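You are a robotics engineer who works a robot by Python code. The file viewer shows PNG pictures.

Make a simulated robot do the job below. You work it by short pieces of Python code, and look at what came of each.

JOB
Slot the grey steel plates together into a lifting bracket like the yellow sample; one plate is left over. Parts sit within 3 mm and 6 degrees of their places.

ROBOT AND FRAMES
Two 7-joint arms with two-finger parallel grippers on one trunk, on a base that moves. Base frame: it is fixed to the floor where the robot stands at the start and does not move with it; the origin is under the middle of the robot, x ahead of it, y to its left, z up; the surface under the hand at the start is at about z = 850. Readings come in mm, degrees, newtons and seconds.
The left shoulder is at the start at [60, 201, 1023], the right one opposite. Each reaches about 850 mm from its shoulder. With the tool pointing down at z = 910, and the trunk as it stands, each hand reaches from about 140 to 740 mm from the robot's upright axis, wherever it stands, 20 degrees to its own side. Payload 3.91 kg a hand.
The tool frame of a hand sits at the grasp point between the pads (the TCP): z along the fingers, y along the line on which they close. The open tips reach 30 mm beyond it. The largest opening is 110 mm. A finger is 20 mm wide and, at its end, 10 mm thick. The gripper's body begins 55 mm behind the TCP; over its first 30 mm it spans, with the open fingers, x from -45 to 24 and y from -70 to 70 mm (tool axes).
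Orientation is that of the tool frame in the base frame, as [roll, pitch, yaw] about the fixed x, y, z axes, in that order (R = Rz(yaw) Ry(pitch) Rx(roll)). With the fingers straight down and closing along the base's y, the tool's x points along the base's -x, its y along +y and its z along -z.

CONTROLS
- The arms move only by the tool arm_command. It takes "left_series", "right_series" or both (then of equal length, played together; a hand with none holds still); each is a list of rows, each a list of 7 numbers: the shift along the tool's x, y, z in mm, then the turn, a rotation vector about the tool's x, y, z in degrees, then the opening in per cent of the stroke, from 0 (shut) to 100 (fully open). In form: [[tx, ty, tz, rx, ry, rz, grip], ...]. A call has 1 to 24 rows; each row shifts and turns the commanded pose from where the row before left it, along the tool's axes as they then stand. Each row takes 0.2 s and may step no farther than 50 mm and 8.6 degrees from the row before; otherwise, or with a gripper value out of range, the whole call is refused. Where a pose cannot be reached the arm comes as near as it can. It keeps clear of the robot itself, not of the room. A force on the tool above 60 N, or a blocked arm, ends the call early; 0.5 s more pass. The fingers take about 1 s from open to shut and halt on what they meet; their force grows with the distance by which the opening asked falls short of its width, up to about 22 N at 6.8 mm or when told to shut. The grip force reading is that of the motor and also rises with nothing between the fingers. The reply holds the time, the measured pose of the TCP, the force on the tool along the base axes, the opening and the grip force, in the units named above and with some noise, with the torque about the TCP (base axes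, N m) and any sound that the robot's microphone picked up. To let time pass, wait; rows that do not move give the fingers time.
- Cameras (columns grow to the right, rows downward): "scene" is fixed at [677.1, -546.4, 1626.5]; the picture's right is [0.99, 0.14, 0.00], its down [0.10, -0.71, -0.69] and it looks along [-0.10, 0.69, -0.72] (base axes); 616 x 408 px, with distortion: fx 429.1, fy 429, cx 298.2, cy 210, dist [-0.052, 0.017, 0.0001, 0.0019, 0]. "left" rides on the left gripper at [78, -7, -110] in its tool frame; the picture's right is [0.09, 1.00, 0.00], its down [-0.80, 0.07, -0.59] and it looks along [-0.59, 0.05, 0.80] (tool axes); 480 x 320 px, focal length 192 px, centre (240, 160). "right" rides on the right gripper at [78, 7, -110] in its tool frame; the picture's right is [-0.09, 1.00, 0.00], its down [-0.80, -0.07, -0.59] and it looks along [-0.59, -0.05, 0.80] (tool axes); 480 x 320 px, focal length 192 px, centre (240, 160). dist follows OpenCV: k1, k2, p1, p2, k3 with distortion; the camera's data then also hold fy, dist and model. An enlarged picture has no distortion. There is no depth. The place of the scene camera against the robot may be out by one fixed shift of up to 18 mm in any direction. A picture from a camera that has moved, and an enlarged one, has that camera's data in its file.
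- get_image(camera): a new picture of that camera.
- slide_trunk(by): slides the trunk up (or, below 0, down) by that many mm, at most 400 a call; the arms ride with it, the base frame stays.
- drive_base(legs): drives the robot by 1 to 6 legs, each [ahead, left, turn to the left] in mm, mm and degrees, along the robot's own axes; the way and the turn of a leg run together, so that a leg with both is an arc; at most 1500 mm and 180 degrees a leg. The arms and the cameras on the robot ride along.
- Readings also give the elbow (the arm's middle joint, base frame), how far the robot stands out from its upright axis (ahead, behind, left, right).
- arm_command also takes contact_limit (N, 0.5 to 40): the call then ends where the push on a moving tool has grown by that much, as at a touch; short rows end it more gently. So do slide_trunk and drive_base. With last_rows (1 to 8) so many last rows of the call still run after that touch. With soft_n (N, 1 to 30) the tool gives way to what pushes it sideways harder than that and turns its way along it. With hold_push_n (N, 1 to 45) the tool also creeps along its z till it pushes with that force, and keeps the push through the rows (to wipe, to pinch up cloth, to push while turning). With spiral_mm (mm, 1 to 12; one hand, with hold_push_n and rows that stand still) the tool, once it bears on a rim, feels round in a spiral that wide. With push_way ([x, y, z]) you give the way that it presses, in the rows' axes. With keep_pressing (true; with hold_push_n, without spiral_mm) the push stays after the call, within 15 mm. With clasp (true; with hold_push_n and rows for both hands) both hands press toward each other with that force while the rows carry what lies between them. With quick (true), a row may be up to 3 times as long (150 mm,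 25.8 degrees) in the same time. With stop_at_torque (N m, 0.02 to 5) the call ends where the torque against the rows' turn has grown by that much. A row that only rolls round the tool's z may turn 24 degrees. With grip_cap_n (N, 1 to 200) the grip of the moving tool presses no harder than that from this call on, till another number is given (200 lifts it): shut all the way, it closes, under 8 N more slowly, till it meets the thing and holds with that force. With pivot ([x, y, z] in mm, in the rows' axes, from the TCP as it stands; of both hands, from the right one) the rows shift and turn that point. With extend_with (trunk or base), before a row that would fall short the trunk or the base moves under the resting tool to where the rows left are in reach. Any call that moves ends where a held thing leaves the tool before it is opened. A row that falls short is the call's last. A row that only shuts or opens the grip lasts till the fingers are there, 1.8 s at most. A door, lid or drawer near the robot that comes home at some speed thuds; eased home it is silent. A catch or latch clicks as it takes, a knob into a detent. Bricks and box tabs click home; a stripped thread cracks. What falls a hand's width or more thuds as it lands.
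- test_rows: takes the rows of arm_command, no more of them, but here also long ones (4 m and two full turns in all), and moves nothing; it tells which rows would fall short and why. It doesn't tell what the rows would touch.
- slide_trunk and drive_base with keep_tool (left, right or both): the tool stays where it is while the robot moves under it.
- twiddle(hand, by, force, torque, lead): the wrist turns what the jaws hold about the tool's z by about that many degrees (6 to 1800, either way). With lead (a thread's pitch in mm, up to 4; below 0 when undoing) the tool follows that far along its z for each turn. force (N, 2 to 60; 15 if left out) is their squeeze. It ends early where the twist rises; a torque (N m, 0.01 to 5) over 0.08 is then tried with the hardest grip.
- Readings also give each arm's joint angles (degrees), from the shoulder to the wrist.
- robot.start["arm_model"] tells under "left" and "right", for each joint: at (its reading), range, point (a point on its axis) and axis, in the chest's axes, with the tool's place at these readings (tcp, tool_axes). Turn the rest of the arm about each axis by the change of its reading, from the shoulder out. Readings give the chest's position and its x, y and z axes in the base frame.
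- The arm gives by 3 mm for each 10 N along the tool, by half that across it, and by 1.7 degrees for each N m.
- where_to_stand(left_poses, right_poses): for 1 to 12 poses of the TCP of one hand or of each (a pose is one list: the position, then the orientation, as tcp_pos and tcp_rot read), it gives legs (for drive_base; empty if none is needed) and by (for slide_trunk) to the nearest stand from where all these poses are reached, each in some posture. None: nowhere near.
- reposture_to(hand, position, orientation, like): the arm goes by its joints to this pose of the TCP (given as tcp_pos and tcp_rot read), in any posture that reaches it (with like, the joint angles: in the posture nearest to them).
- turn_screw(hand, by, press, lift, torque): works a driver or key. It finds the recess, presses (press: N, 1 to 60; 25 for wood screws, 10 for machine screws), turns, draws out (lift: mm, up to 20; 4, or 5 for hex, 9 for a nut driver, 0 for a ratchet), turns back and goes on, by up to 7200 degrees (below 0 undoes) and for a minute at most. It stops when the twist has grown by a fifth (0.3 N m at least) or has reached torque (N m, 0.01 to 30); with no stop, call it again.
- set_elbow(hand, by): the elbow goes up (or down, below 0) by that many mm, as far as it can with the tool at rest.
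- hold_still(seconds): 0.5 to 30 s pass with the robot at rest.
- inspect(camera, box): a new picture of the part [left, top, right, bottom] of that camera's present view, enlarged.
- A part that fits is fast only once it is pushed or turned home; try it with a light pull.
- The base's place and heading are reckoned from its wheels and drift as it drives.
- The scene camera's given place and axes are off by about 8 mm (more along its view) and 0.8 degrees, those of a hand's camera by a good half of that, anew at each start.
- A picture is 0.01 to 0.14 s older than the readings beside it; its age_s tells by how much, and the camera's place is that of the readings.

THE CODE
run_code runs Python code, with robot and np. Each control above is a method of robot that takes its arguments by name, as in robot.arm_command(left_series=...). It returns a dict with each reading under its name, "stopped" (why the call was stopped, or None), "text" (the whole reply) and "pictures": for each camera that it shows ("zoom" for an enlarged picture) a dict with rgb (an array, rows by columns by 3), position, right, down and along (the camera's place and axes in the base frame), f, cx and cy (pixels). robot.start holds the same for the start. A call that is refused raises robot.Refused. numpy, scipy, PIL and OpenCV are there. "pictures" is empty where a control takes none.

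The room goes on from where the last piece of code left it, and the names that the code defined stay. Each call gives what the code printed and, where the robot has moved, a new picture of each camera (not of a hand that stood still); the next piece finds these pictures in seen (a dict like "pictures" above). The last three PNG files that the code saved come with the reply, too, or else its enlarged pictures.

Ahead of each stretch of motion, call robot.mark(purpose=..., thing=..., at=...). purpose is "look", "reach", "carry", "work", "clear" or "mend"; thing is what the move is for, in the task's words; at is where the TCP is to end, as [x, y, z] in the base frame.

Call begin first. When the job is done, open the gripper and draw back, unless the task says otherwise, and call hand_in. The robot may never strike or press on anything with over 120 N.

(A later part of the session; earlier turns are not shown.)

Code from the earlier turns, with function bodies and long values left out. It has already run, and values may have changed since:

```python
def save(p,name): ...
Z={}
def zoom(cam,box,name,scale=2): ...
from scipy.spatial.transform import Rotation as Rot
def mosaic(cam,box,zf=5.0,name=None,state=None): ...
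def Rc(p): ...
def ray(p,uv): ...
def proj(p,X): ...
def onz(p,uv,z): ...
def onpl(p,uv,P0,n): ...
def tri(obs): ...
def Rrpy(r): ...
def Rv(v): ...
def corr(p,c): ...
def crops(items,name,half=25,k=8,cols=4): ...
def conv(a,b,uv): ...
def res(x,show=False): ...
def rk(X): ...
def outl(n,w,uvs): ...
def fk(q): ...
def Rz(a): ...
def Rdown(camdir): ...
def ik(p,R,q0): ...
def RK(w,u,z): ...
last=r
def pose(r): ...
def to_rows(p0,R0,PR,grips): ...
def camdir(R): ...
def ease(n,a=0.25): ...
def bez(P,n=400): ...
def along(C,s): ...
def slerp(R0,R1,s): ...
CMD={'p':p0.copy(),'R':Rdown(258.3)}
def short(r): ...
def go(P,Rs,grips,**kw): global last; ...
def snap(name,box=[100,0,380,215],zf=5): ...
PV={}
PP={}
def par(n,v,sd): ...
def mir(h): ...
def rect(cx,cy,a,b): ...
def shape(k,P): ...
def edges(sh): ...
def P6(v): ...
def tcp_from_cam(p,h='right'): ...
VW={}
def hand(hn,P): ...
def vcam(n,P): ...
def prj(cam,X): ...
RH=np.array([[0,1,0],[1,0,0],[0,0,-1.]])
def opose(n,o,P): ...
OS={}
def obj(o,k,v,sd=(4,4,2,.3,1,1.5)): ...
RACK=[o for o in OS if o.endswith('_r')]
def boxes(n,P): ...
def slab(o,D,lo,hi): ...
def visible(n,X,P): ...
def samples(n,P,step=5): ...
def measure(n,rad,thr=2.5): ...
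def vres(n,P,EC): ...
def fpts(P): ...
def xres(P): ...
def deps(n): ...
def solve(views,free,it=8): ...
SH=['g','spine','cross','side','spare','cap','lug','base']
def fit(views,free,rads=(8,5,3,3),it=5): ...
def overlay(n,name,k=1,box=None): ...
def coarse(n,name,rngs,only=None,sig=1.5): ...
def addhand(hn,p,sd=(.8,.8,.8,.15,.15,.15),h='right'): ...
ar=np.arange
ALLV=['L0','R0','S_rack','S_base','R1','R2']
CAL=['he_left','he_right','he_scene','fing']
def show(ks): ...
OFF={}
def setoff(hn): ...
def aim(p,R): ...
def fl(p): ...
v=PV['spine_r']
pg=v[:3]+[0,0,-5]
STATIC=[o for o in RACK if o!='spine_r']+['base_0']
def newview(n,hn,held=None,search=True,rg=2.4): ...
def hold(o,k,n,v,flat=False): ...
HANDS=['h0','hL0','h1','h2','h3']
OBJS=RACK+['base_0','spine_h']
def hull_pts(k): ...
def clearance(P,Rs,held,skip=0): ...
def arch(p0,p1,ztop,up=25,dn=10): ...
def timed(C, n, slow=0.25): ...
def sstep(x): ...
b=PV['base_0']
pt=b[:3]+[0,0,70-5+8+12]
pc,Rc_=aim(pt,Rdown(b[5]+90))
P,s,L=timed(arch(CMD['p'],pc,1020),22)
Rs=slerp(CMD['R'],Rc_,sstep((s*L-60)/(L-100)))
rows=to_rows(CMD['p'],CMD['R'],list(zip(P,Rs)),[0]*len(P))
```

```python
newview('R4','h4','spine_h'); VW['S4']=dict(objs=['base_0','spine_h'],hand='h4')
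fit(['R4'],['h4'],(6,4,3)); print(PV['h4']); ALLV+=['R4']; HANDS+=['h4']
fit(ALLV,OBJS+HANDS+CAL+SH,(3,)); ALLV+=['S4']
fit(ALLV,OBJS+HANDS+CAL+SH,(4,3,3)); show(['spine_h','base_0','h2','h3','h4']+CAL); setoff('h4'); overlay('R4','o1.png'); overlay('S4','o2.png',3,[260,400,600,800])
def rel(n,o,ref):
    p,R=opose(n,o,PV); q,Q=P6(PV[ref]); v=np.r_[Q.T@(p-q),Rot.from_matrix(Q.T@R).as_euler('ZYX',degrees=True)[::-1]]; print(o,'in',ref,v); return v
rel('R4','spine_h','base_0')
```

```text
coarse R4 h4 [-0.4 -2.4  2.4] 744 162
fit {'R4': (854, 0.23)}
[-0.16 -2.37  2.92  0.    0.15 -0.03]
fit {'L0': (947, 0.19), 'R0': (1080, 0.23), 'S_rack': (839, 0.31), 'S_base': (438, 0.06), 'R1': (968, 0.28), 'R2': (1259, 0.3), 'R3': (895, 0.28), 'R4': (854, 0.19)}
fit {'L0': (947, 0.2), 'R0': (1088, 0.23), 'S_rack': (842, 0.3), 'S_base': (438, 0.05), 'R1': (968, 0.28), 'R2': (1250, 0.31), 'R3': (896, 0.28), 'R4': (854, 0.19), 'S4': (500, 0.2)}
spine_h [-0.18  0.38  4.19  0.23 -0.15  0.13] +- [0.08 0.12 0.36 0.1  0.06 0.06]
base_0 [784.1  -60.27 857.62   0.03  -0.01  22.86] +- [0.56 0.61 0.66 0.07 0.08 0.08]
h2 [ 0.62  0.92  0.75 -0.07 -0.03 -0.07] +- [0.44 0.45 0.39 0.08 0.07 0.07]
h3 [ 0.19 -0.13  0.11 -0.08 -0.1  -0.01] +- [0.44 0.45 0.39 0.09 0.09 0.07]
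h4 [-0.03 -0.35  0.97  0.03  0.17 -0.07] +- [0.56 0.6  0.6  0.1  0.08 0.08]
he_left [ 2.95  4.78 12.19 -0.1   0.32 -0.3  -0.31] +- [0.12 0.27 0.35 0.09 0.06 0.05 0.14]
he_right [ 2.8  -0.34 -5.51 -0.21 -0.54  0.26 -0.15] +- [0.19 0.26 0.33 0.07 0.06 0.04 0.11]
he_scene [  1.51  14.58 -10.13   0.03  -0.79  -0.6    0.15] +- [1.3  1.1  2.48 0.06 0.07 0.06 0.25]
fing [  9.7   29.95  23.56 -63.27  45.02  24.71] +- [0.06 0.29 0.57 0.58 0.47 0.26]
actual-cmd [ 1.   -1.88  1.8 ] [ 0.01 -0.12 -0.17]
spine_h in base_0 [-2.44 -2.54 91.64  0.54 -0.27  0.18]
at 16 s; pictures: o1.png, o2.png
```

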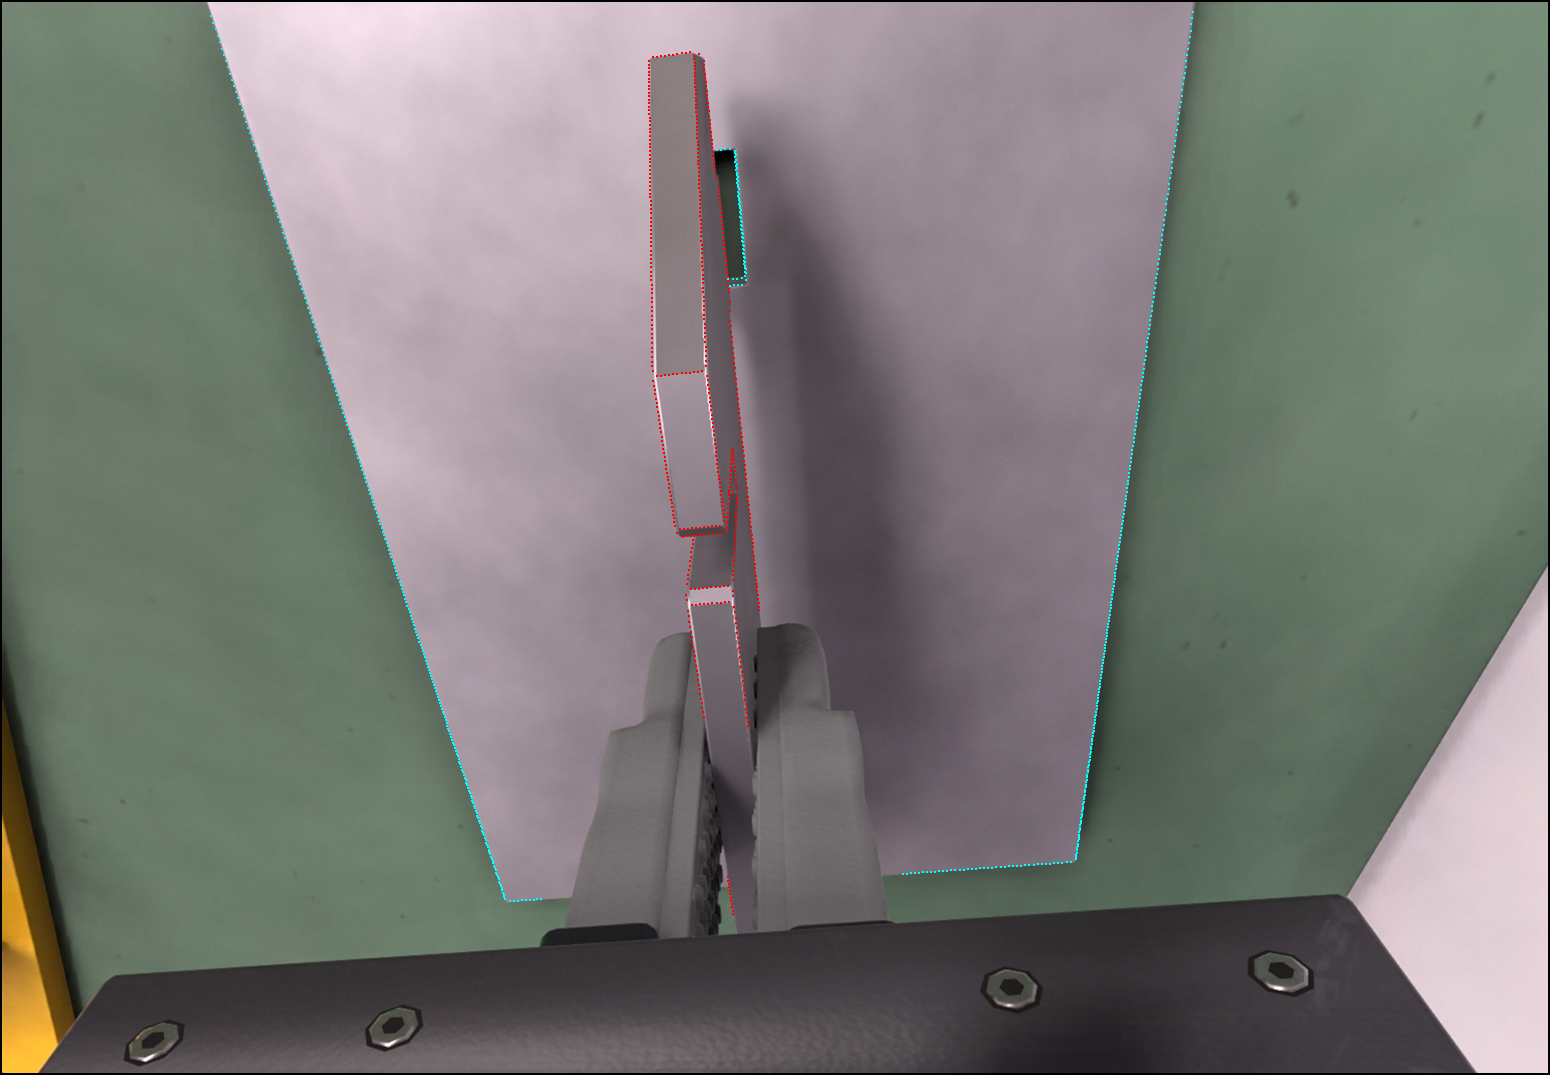

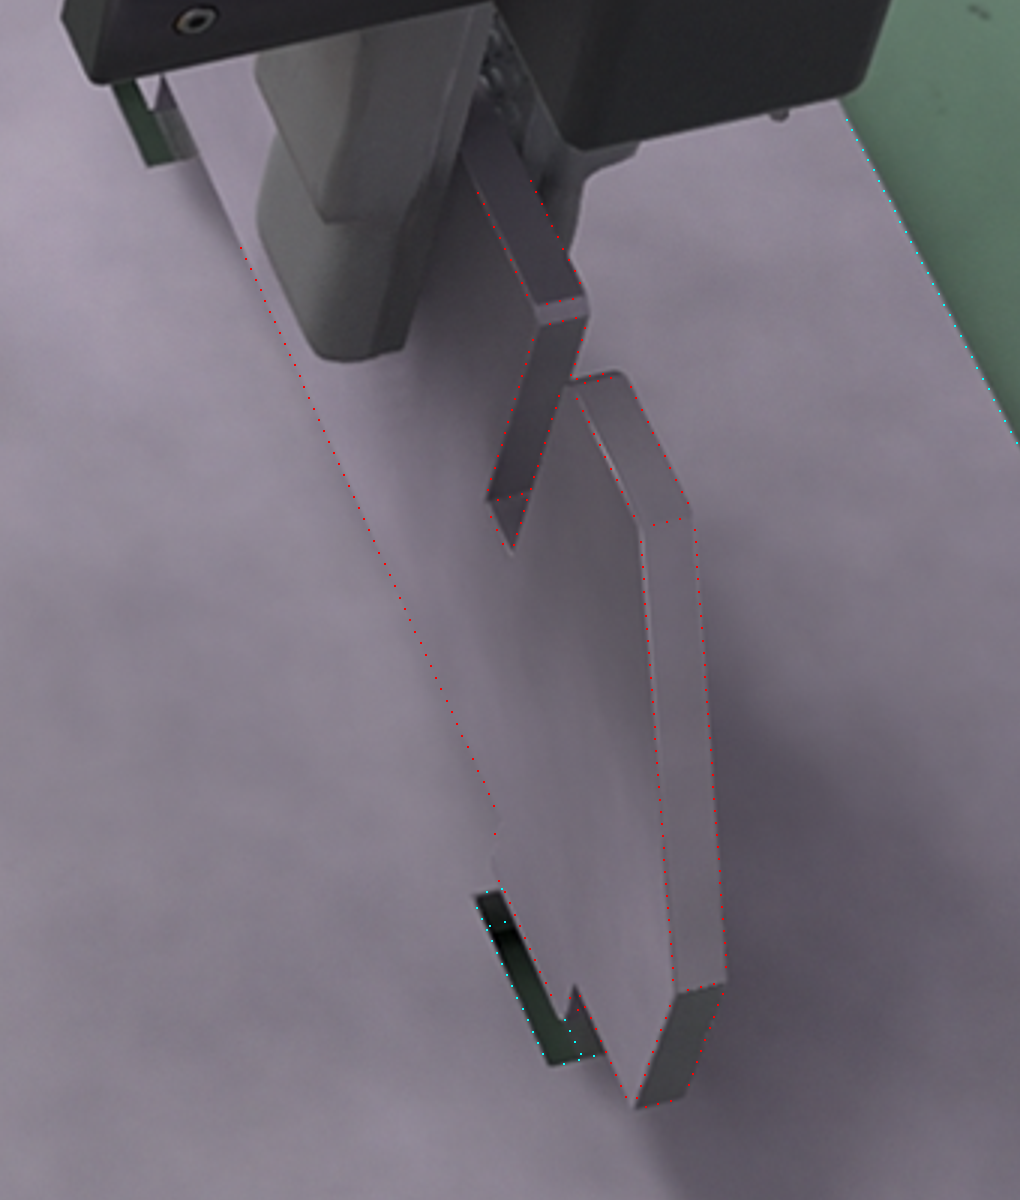

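```python
def tcp_for(o,ref,v):
    q,Q=P6(PV[ref]); p,R=P6(np.array(v,float)); pw,Rw=q+Q@p,Q@R; ph,Rh=P6(PV[o]); Rt=Rw@Rh.T@RH.T; return pw-Rt@RH@ph,Rt
def lower(pt,Rt,n,g=0,frac=.7,**kw):
    pc,Rc_=aim(pt,Rt); s=ease(n,.35); sl=np.minimum(1,s/frac); p0=CMD['p']
    P=[p0+(pc-p0)*[a,a,b] for a,b in zip(sl,s)]
    return go(P,slerp(CMD['R'],Rc_,sl),g,**kw)
NV=[4]
def look(held=None,scene=None,free=(),box=[90,0,400,215],rg=2.4,ov=True):
    NV[0]+=1; n,hn=f'R{NV[0]}',f'h{NV[0]}'
    m=mosaic('right',box,5,None,{k:v for k,v in last.items() if k!='pictures'}); m['cmd']=dict(CMD); Z[n]=m
    newview(n,hn,held,rg=rg); vs=[n]; fit(vs,[hn],(6,4))
    if scene:
        sn=f'S{NV[0]}'; Z[sn]=mosaic('scene',scene,6); VW[sn]=dict(objs=list(VW[n]['objs']),hand=hn); vs.append(sn)
    fit(vs,[hn]+list(free),(4,3,3)); show([hn]+list(free)); setoff(hn)
    if ov:
        overlay(n,'o1.png')
        if scene: overlay(sn,'o2.png',2)
    return n
pt,Rt=tcp_for('spine_h','base_0',[0,0,70+8+3,0,0,0])
robot.mark(purpose='carry',thing='grey spine plate into the base plate slots',at=fl(pt-[0,0,11]))
lower(pt,Rt,4)
SB=[345,245,445,355]
n=look('spine_h',SB); rel(n,'spine_h','base_0')
```

```text
t 17.4 tcp [784.7 -58.9 934.7] rot [-179.5, 0.1, 113.0] cmd [783.42 -58.74 932.63] 112.9 F [-0.7, 0.8, -5.0] T [-0.03, 0.01, 0.01] gap 6.0 gf 21.5 stopped None
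coarse R5 h5 [-0.4  0.4  0.8] 656 210
fit {'R5': (827, 0.21)}
fit {'R5': (840, 0.19), 'S5': (432, 0.23)}
h5 [-0.16 -0.09  0.21  0.01  0.09 -0.07] +- [0.06 0.11 0.13 0.07 0.05 0.04]
actual-cmd [ 1.26 -0.58  1.48] [-0.03  0.36 -0.03]
spine_h in base_0 [ 0.77  1.08 80.68  0.15  0.46  0.14]
at 17 s; pictures: scene, right, o1.png, o2.png
```

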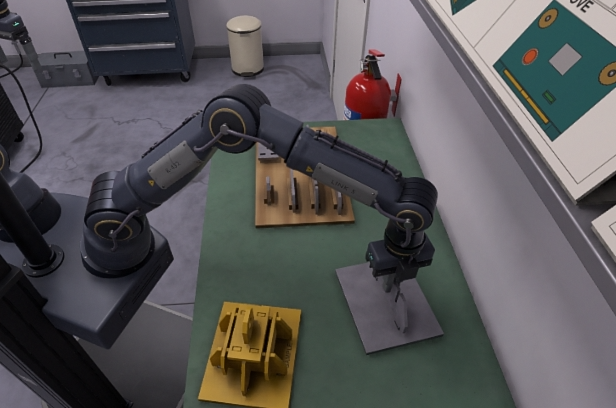

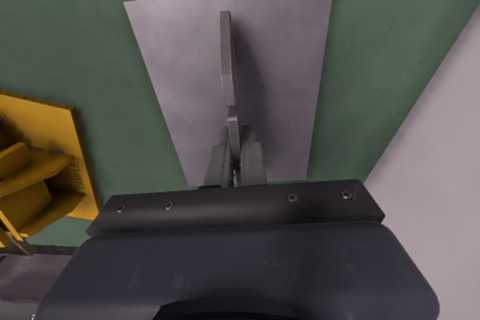

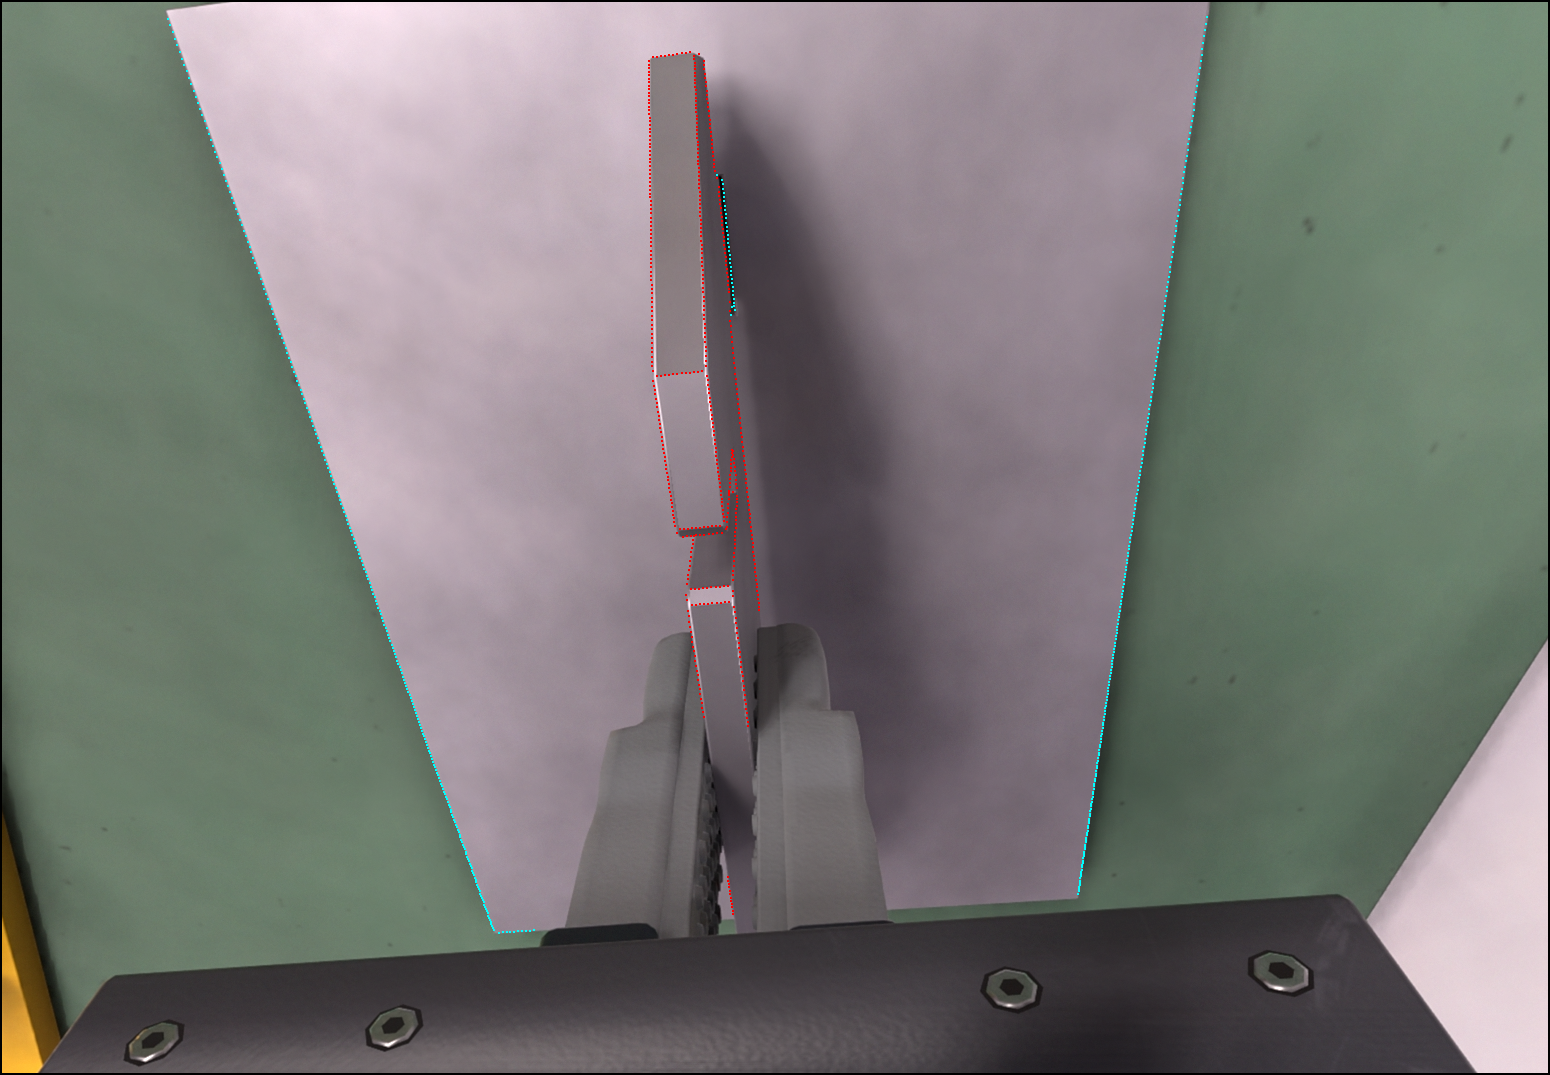

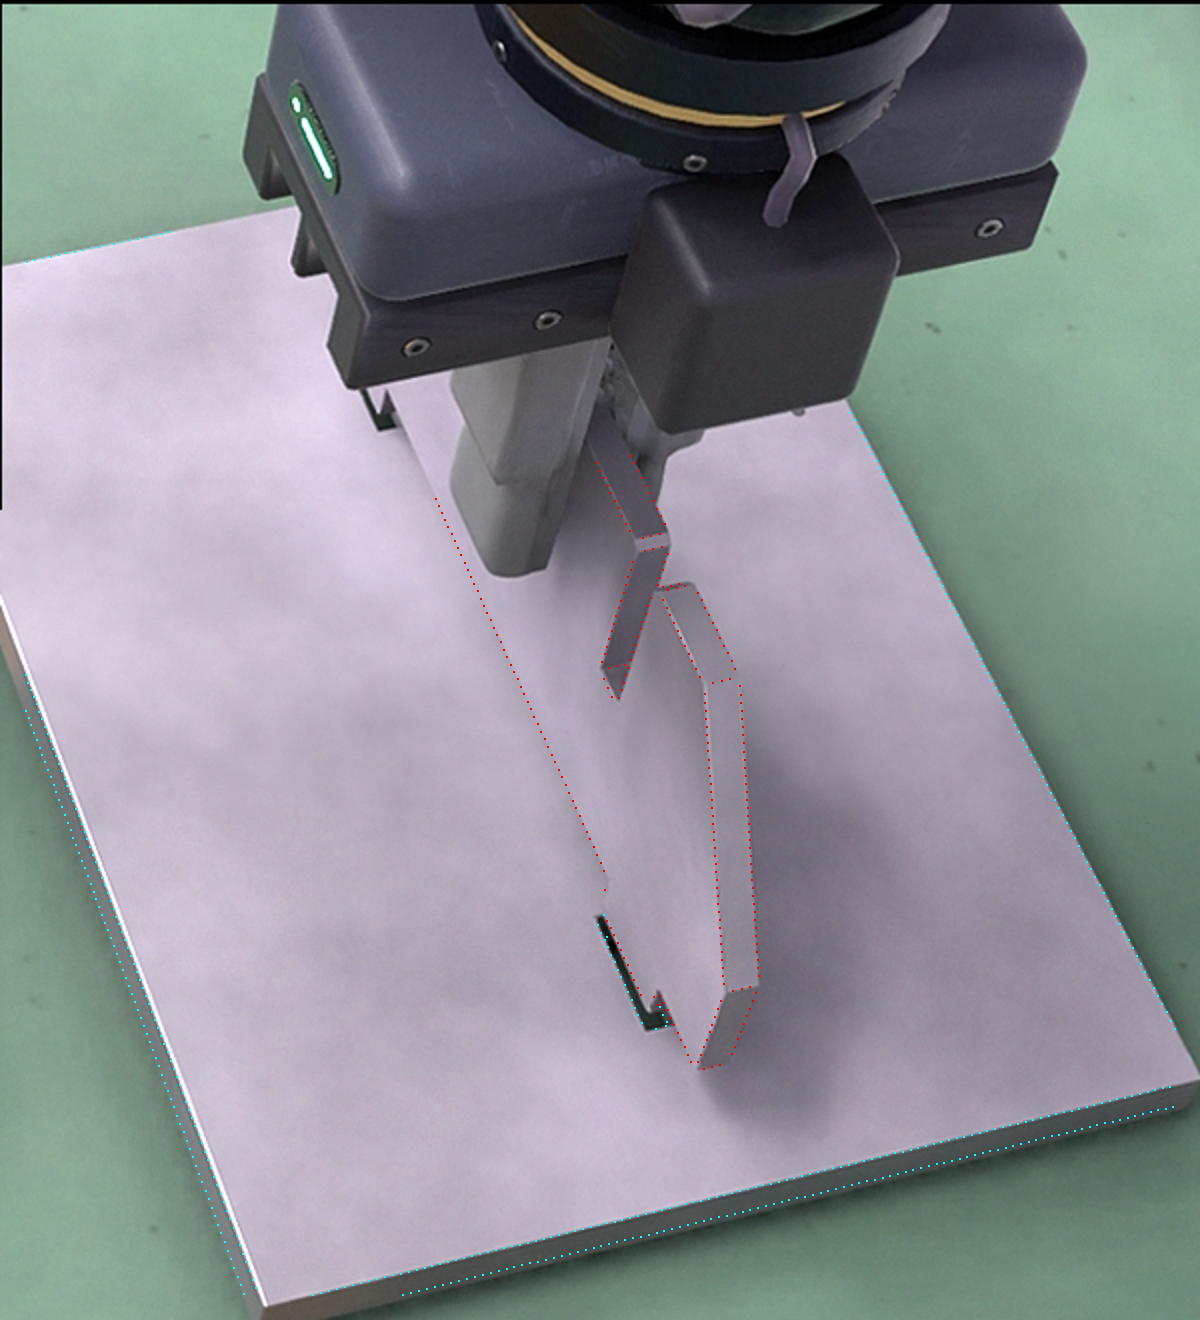

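```python
Qb=P6(PV['base_0'])[1]
def insert(dxy,dz,step=3,cl=8,nfix=1,g=0):
    n=int(np.ceil(dz/step)); p0=CMD['p'].copy(); zs=np.r_[1.,np.linspace(1,dz,n+1)[1:]]
    P=[p0+Qb@np.r_[np.array(dxy)*min(1,(i+1)/nfix),-z] for i,z in enumerate(zs)]
    r=go(P,[CMD['R']]*len(P),g,contact_limit=cl); print([l for l in r['text'].split('\n') if not l.startswith(('left_','right_','chest','trunk','robot x','stands','clock'))]); return r
insert([-0.1,-1.1],14)
n=look('spine_h',SB); rel(n,'spine_h','base_0')
```

```text
t 19.5 tcp [784.5 -60.9 922.7] rot [-179.5, 0.1, 113.0] cmd [783.75 -59.79 918.63] 112.9 F [-1.2, 1.8, -2.1] T [0.02, -0.03, 0.01] gap 6.0 gf 22.0 stopped stopped in row 6 (right hand): the force on the tool changed by as much as was asked; the commanded pose now lies on the row's line, as far along as the tool got
["right joints allow a turn about the tool's z of: [130.0, -250.0]", "stopped in row 6 (right hand): the force on the tool changed by as much as was asked; the commanded pose now lies on the row's line, as far along as the tool got"]
coarse R6 h6 [ 0.8 -0.   0.8] 625 172
fit {'R6': (785, 0.24)}
fit {'R6': (830, 0.2), 'S6': (405, 0.22)}
h6 [ 0.73  0.32  1.06 -0.03  0.07 -0.1 ] +- [0.06 0.1  0.12 0.08 0.06 0.04]
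actual-cmd [ 1.25 -1.12  5.02] [-0.03  0.35 -0.01]
spine_h in base_0 [ 0.46 -0.51 70.23  0.15  0.45  0.16]
at 19 s; pictures: scene, right, o1.png, o2.png
```

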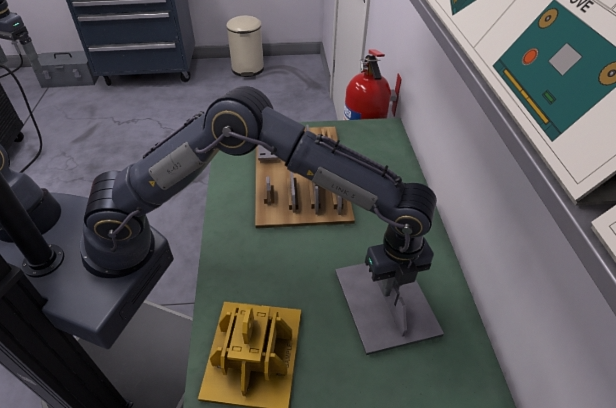

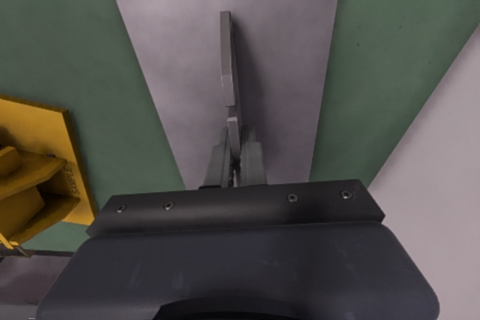

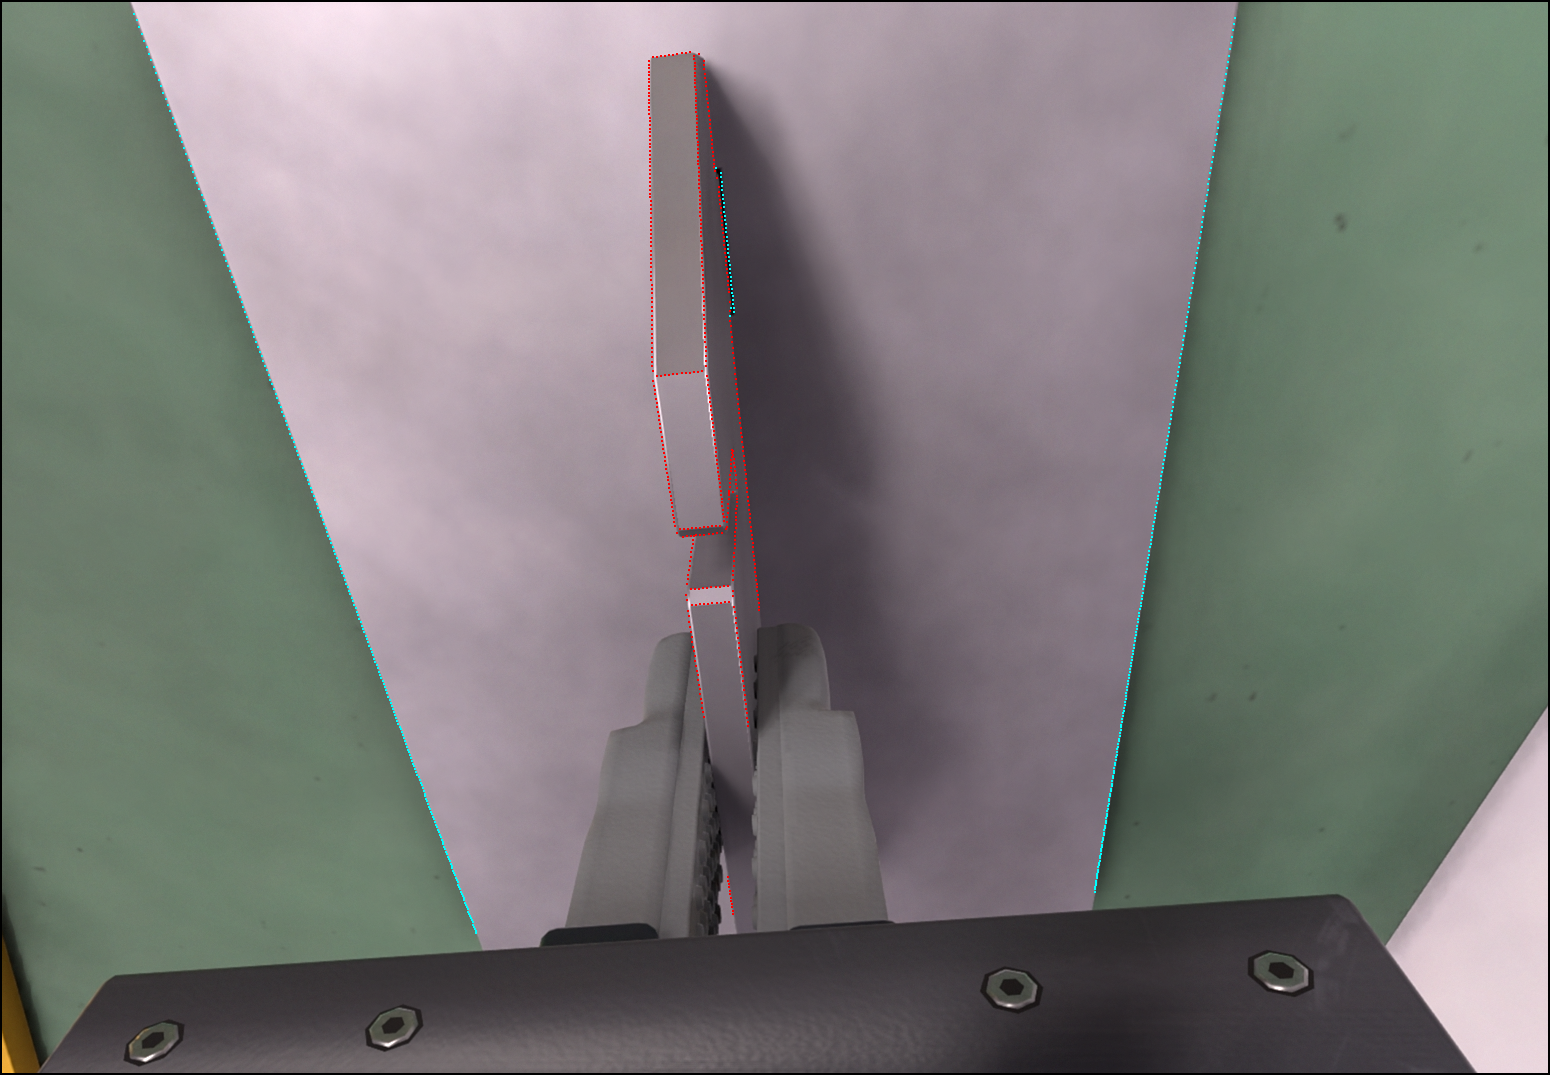

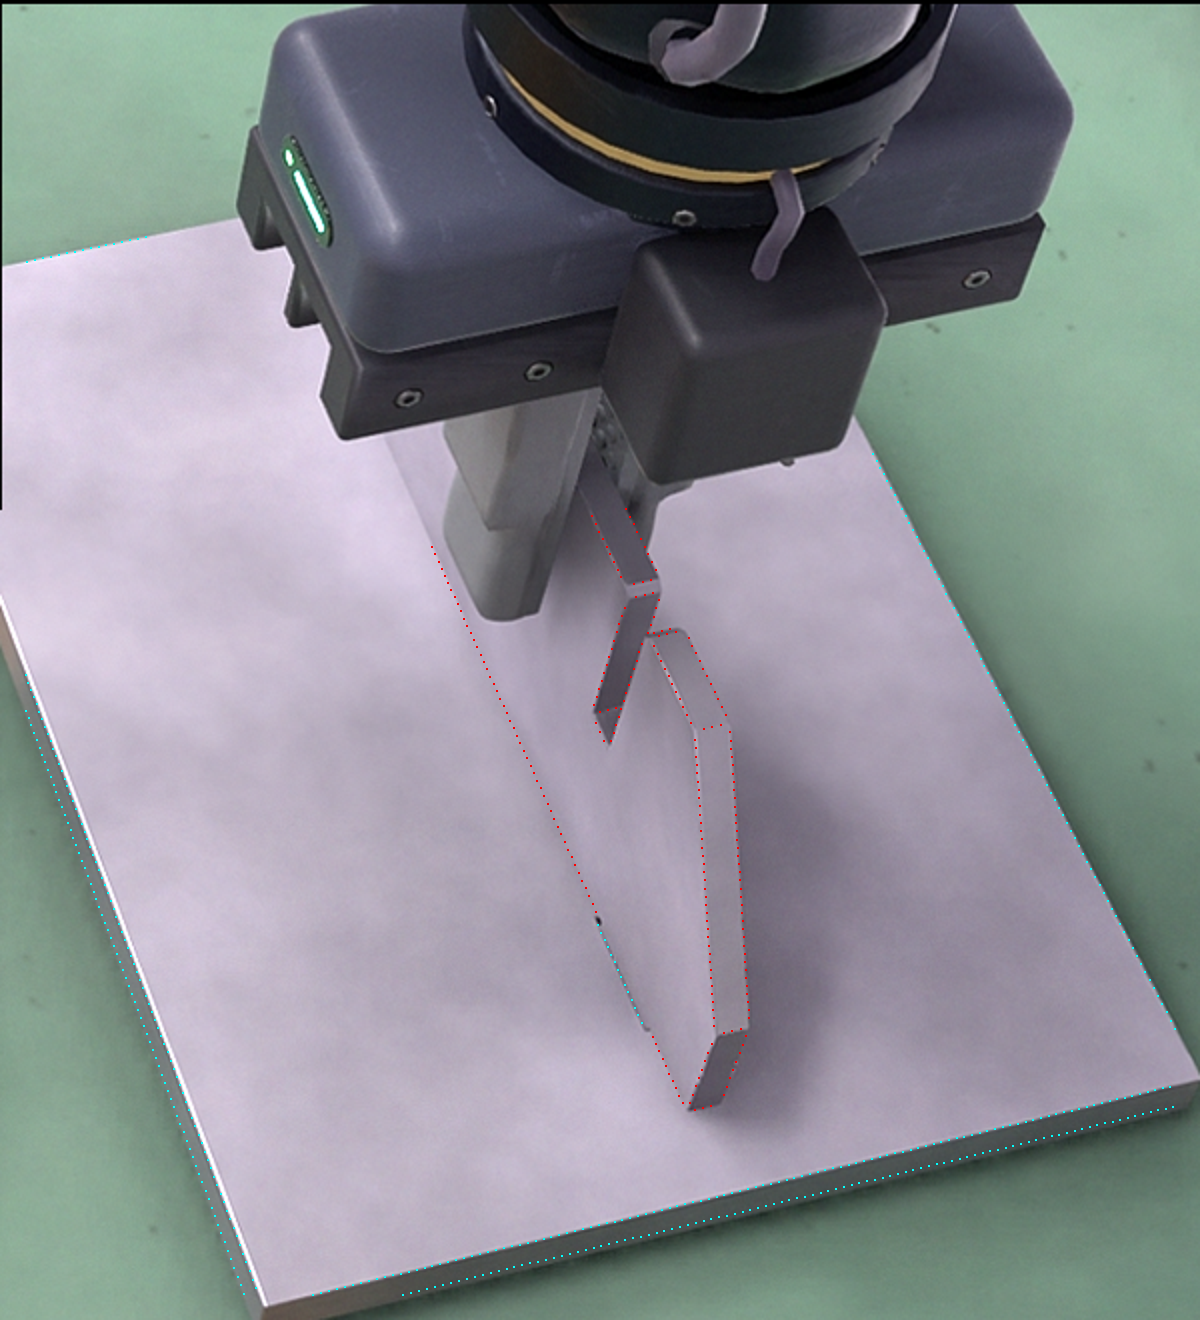

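```python
def rebase(hn,zoff=1.5):
    CMD['p'][2]=hand(hn,PV)[0][2]-zoff; setoff(hn)
def placed(n,held,name):
    p,R=opose(n,held,PV); obj(name,OS[held],np.r_[p,Rot.from_matrix(R).as_euler('ZYX',degrees=True)[::-1]],(1,1,.5,1,1,1)); STATIC.append(name)
rebase('h6'); placed('R6','spine_h','spine_p'); par('base',np.r_[PV['base'][:4],10],[.03,.03,.1,.1,.05])
OFFR={'p':np.array([2.0,-.2,1.2]),'R':Rv([-.33,0,-.1])}; OFFB={'p':np.array([1.2,-1.1,1.5]),'R':Rv([0,.15,-.08])}
def release(thing,g,up):
    p0=CMD['p'].copy(); robot.mark(purpose='clear',thing=thing,at=fl(p0+OFF['p']+[0,0,up]))
    return go([p0]+[p0+[0,0,up*f] for f in(.15,.5,1)],[CMD['R']]*4,g)
def reach(thing,pg,Rg,ztop,n,g,up=5,dn=25,g0=None):
    OFF.update(OFFR); pc,Rc_=aim(pg,Rg); P,s,L=timed(arch(CMD['p'],pc,ztop,up,dn),n); sr=np.clip((np.arange(n)+1-0)/(n-4),0,1); sr=np.interp(sr,np.linspace(0,1,41),np.r_[0,ease(40,.2)])
    Rs=slerp(CMD['R'],Rc_,sr); G=np.interp(sr,[0,1],[CMD['g'],g]); rows=np.array(to_rows(CMD['p'],CMD['R'],list(zip(P,Rs)),G))
    print('max step',np.linalg.norm(rows[:,:3],axis=1).max(),np.linalg.norm(rows[:,3:6],axis=1).max()); t=robot.test_rows(right_series=rows.tolist())['text']; assert 'every row is in reach' in t,t
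    robot.mark(purpose='reach',thing=thing,at=fl(pg)); return go(P,Rs,G)
def gpose(o,u,dz):
    v=PV[o]; return v[:3]+Rz(v[5])@[0,u,dz],Rdown(v[5]+90)
release('grey spine plate',20,42)
pg,Rg=gpose('crossA_r',-18,-3)
reach('first grey cross plate',pg,Rg,1000,22,20)
n=look(); print(Rg.T@(hand(VW[n]['hand'],PV)[0]-pg))
```

```text
actual-cmd [ 1.25 -1.12  1.5 ] [-0.03  0.35 -0.01]
t 21.2 tcp [783.9 -61.9 966.2] rot [-179.5, 0.1, 113.0] cmd [783.75 -59.79 964.15] 112.9 F [0.3, -0.4, -0.6] T [0.02, 0.0, 0.01] gap 21.6 gf 0.0 stopped None
max step 42.96035907311127 0.7104807862220981
t 26.5 tcp [503.5 379.2 926.2] rot [179.9, 0.0, 102.6] cmd [502.84 379.73 925.68] 102.68 F [-1.0, -0.9, 0.8] T [0.03, 0.0, -0.03] gap 21.6 gf 0.0 stopped None
coarse R7 h7 [0.4 1.2 0.8] 5946 1862
fit {'R7': (1642, 0.4)}
fit {'R7': (1639, 0.35)}
h7 [ 0.34  1.19  0.43 -0.03 -0.03  0.01] +- [0.01 0.02 0.04 0.02 0.02 0.01]
actual-cmd [1.45 0.23 0.88] [-0.4  -0.11 -0.08]
[ 0.54 -0.45  0.32]
at 27 s; pictures: scene, right, o1.png
```

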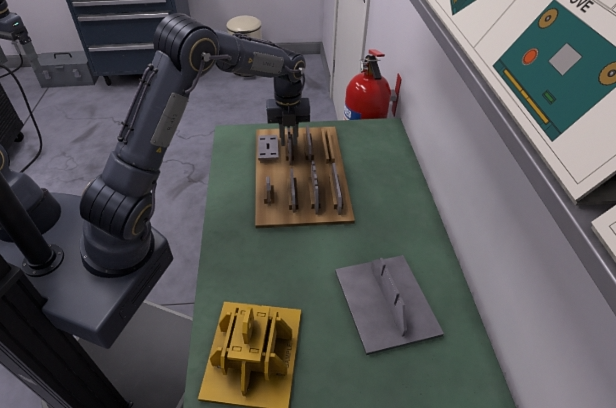

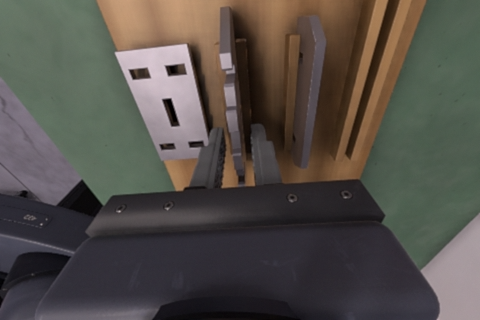

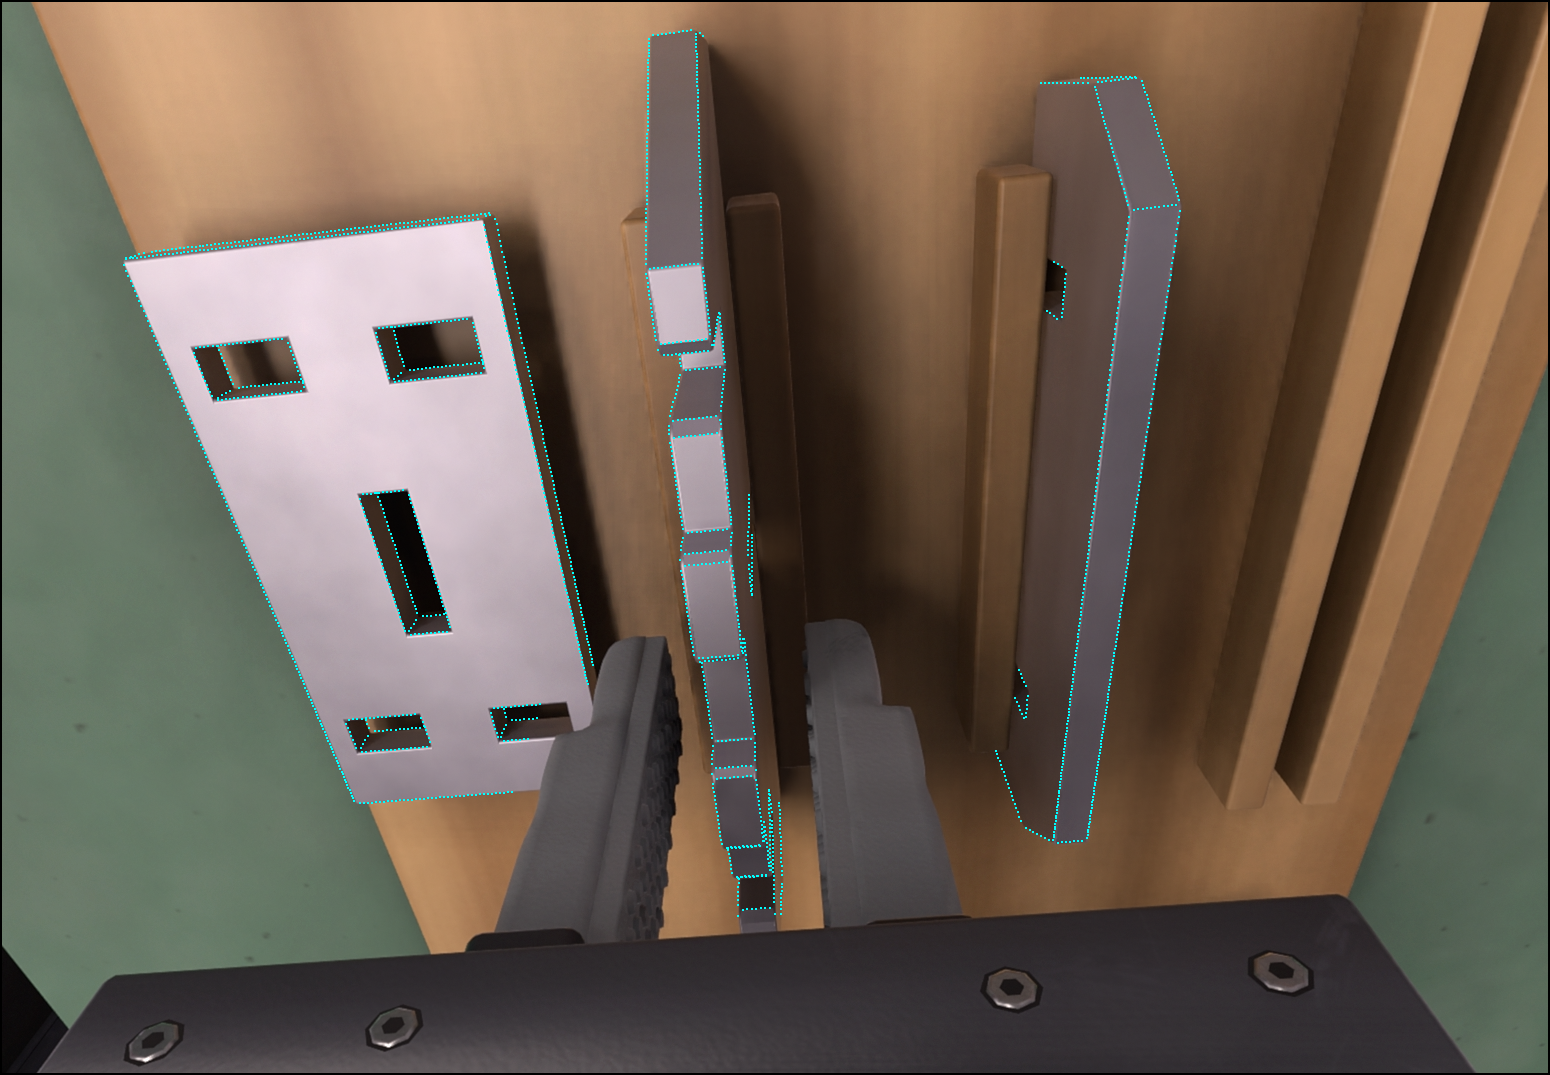

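```python
ALLV+=['R5','S5','R6','S6','R7']; HANDS+=['h5','h6','h7']
def scene_check(name,free,box=[330,235,450,358]):
    Z[name]=mosaic('scene',box,6); VW[name]=dict(objs=[o for o in STATIC if not o.endswith('_r')],hand=None); fit([name],free,(5,3,3))
    for o in free:
        if o!='base_0': rel(name,o,'base_0')
scene_check('S7',['spine_p'])
fit(ALLV,OBJS+HANDS+CAL+SH,(3,)); show(['base_0','he_right','cross','cap']); setoff('h7'); Qb=P6(PV['base_0'])[1]
def take(n,o,held):
    pt,Rt=hand(VW[n]['hand'],PV); p,R=P6(PV[o]); v=np.r_[(Rt@RH).T@(p-pt),Rot.from_matrix((Rt@RH).T@R).as_euler('ZYX',degrees=True)[::-1]]
    v[0]=-.18; v[4]=-.15; v[5]=.13
    obj(held,OS[o],v,(.15,1,1,1,.15,.15)); STATIC.remove(o); print(held,v)
def carry(thing,held,v,ztop,n,up=25,dn=6,r0=50,r1=15,dry=False):
    pt,Rt=tcp_for(held,'base_0',v); OFF.update(OFFB); pc,Rc_=aim(pt,Rt)
    P,s,L=timed(arch(CMD['p'],pc,ztop,up,dn),n); i0=np.searchsorted(s*L,r0); i1=np.searchsorted(s*L,L-r1)
    sr=np.r_[np.zeros(i0+1),ease(i1-i0,.2),np.ones(n-i1-1)]; Rs=slerp(CMD['R'],Rc_,sr)
    clearance(P,Rs,held); rows=np.array(to_rows(CMD['p'],CMD['R'],list(zip(P,Rs)),[0]*n))
    print('max step',np.linalg.norm(rows[:,:3],axis=1).max(),np.linalg.norm(rows[:,3:6],axis=1).max()); t=robot.test_rows(right_series=rows.tolist())['text']; assert 'every row is in reach' in t,t
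    if dry: return
    robot.mark(purpose='carry',thing=thing,at=fl(pt)); return go(P,Rs,0)
take('R7','crossA_r','crossA_h')
carry('first grey cross plate','crossA_h',[0,-35,148,0,0,90],1032,23,dry=True)
r=go([CMD['p']],[CMD['R']],0)
assert 4<r['right_finger_gap']<7
carry('first grey cross plate to the spine','crossA_h',[0,-35,148,0,0,90],1032,23)
SB2=[335,215,455,358]
n=look('crossA_h',SB2,free=['crossA_h','spine_p']); rel(n,'crossA_h','base_0'); rel(n,'spine_p','base_0')
```

```text
fit {'S7': (697, 0.18)}
spine_p in base_0 [-0.38 -0.64 70.26  0.1  -0.24  0.12]
fit {'L0': (947, 0.21), 'R0': (1089, 0.25), 'S_rack': (842, 0.31), 'S_base': (438, 0.07), 'R1': (967, 0.29), 'R2': (1256, 0.3), 'R3': (895, 0.29), 'R4': (878, 0.17), 'S4': (495, 0.19), 'R5': (840, 0.16), 'S5': (435, 0.22), 'R6': (830, 0.17), 'S6': (405, 0.21), 'R7': (1639, 0.31)}
base_0 [783.95 -60.26 857.36   0.04  -0.03  22.85] +- [0.39 0.41 0.5  0.06 0.07 0.06]
he_right [ 2.87 -0.28 -5.76 -0.19 -0.56  0.27 -0.02] +- [0.17 0.25 0.31 0.06 0.05 0.04 0.09]
cross [ 69.99  49.98 -39.99 -70.   -25.06 -34.54   7.     7.49   0.99] +- [0.02 0.02 0.05 0.2  0.07 0.1  0.02 0.04 0.03]
cap [27.97 51.95  7.92  4.03  4.41 13.63  7.93] +- [0.02 0.02 0.03 0.02 0.03 0.04 0.04]
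actual-cmd [ 1.36 -0.08  0.68] [-0.41 -0.09 -0.05]
crossA_h [-0.18 17.51  3.48  0.2  -0.15  0.13]
clearance {'sideA_r': np.float64(49.7), 'cap_r': np.float64(28.1), 'sideB_r': np.float64(59.5), 'crossB_r': np.float64(29.5), 'spare_r': np.float64(57.4), 'spine_p': np.float64(7.7)}
max step 45.7321752110019 7.813855321060143
t 27.3 tcp [504.7 379.2 927.2] rot [-180.0, 0.1, 102.6] cmd [502.84 379.73 925.68] 102.68 F [-0.7, 0.0, 0.4] T [0.03, 0.01, -0.01] gap 5.8 gf 21.8 stopped None
clearance {'sideA_r': np.float64(49.7), 'cap_r': np.float64(28.1), 'sideB_r': np.float64(59.5), 'crossB_r': np.float64(29.5), 'spare_r': np.float64(57.4), 'spine_p': np.float64(7.7)}
max step 45.7321752110019 7.813855321060143
t 33.2 tcp [ 812.2  -85.  1003. ] rot [-179.6, 0.4, -157.1] cmd [ 812.39  -84.6  1000.43] 202.8 F [-0.5, 0.8, -4.5] T [0.04, -0.07, 0.02] gap 5.8 gf 22.5 stopped None
coarse R8 h8 [ 0.4 -1.2  0.8] 1982 677
fit {'R8': (1293, 0.55)}
fit {'R8': (1304, 0.25), 'S8': (829, 0.21)}
h8 [ 0.15 -1.7   0.03  0.18 -0.07 -0.12] +- [0.05 0.11 0.13 0.03 0.03 0.03]
crossA_h [-0.14 17.8   3.05  0.23 -0.08  0.02] +- [0.02 0.02 0.07 0.04 0.04 0.03]
spine_p [783.96 -60.94 927.55   0.06  -0.18  22.95] +- [0.05 0.1  0.16 0.07 0.07 0.04]
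actual-cmd [ 0.35 -2.59  2.31] [-0.03 -0.17  0.  ]
crossA_h in base_0 [ -1.67 -36.02 148.29  -0.25   0.22  89.98]
spine_p in base_0 [-0.22 -0.59 70.19  0.03 -0.15  0.11]
at 33 s; pictures: scene, right, o1.png, o2.png
```

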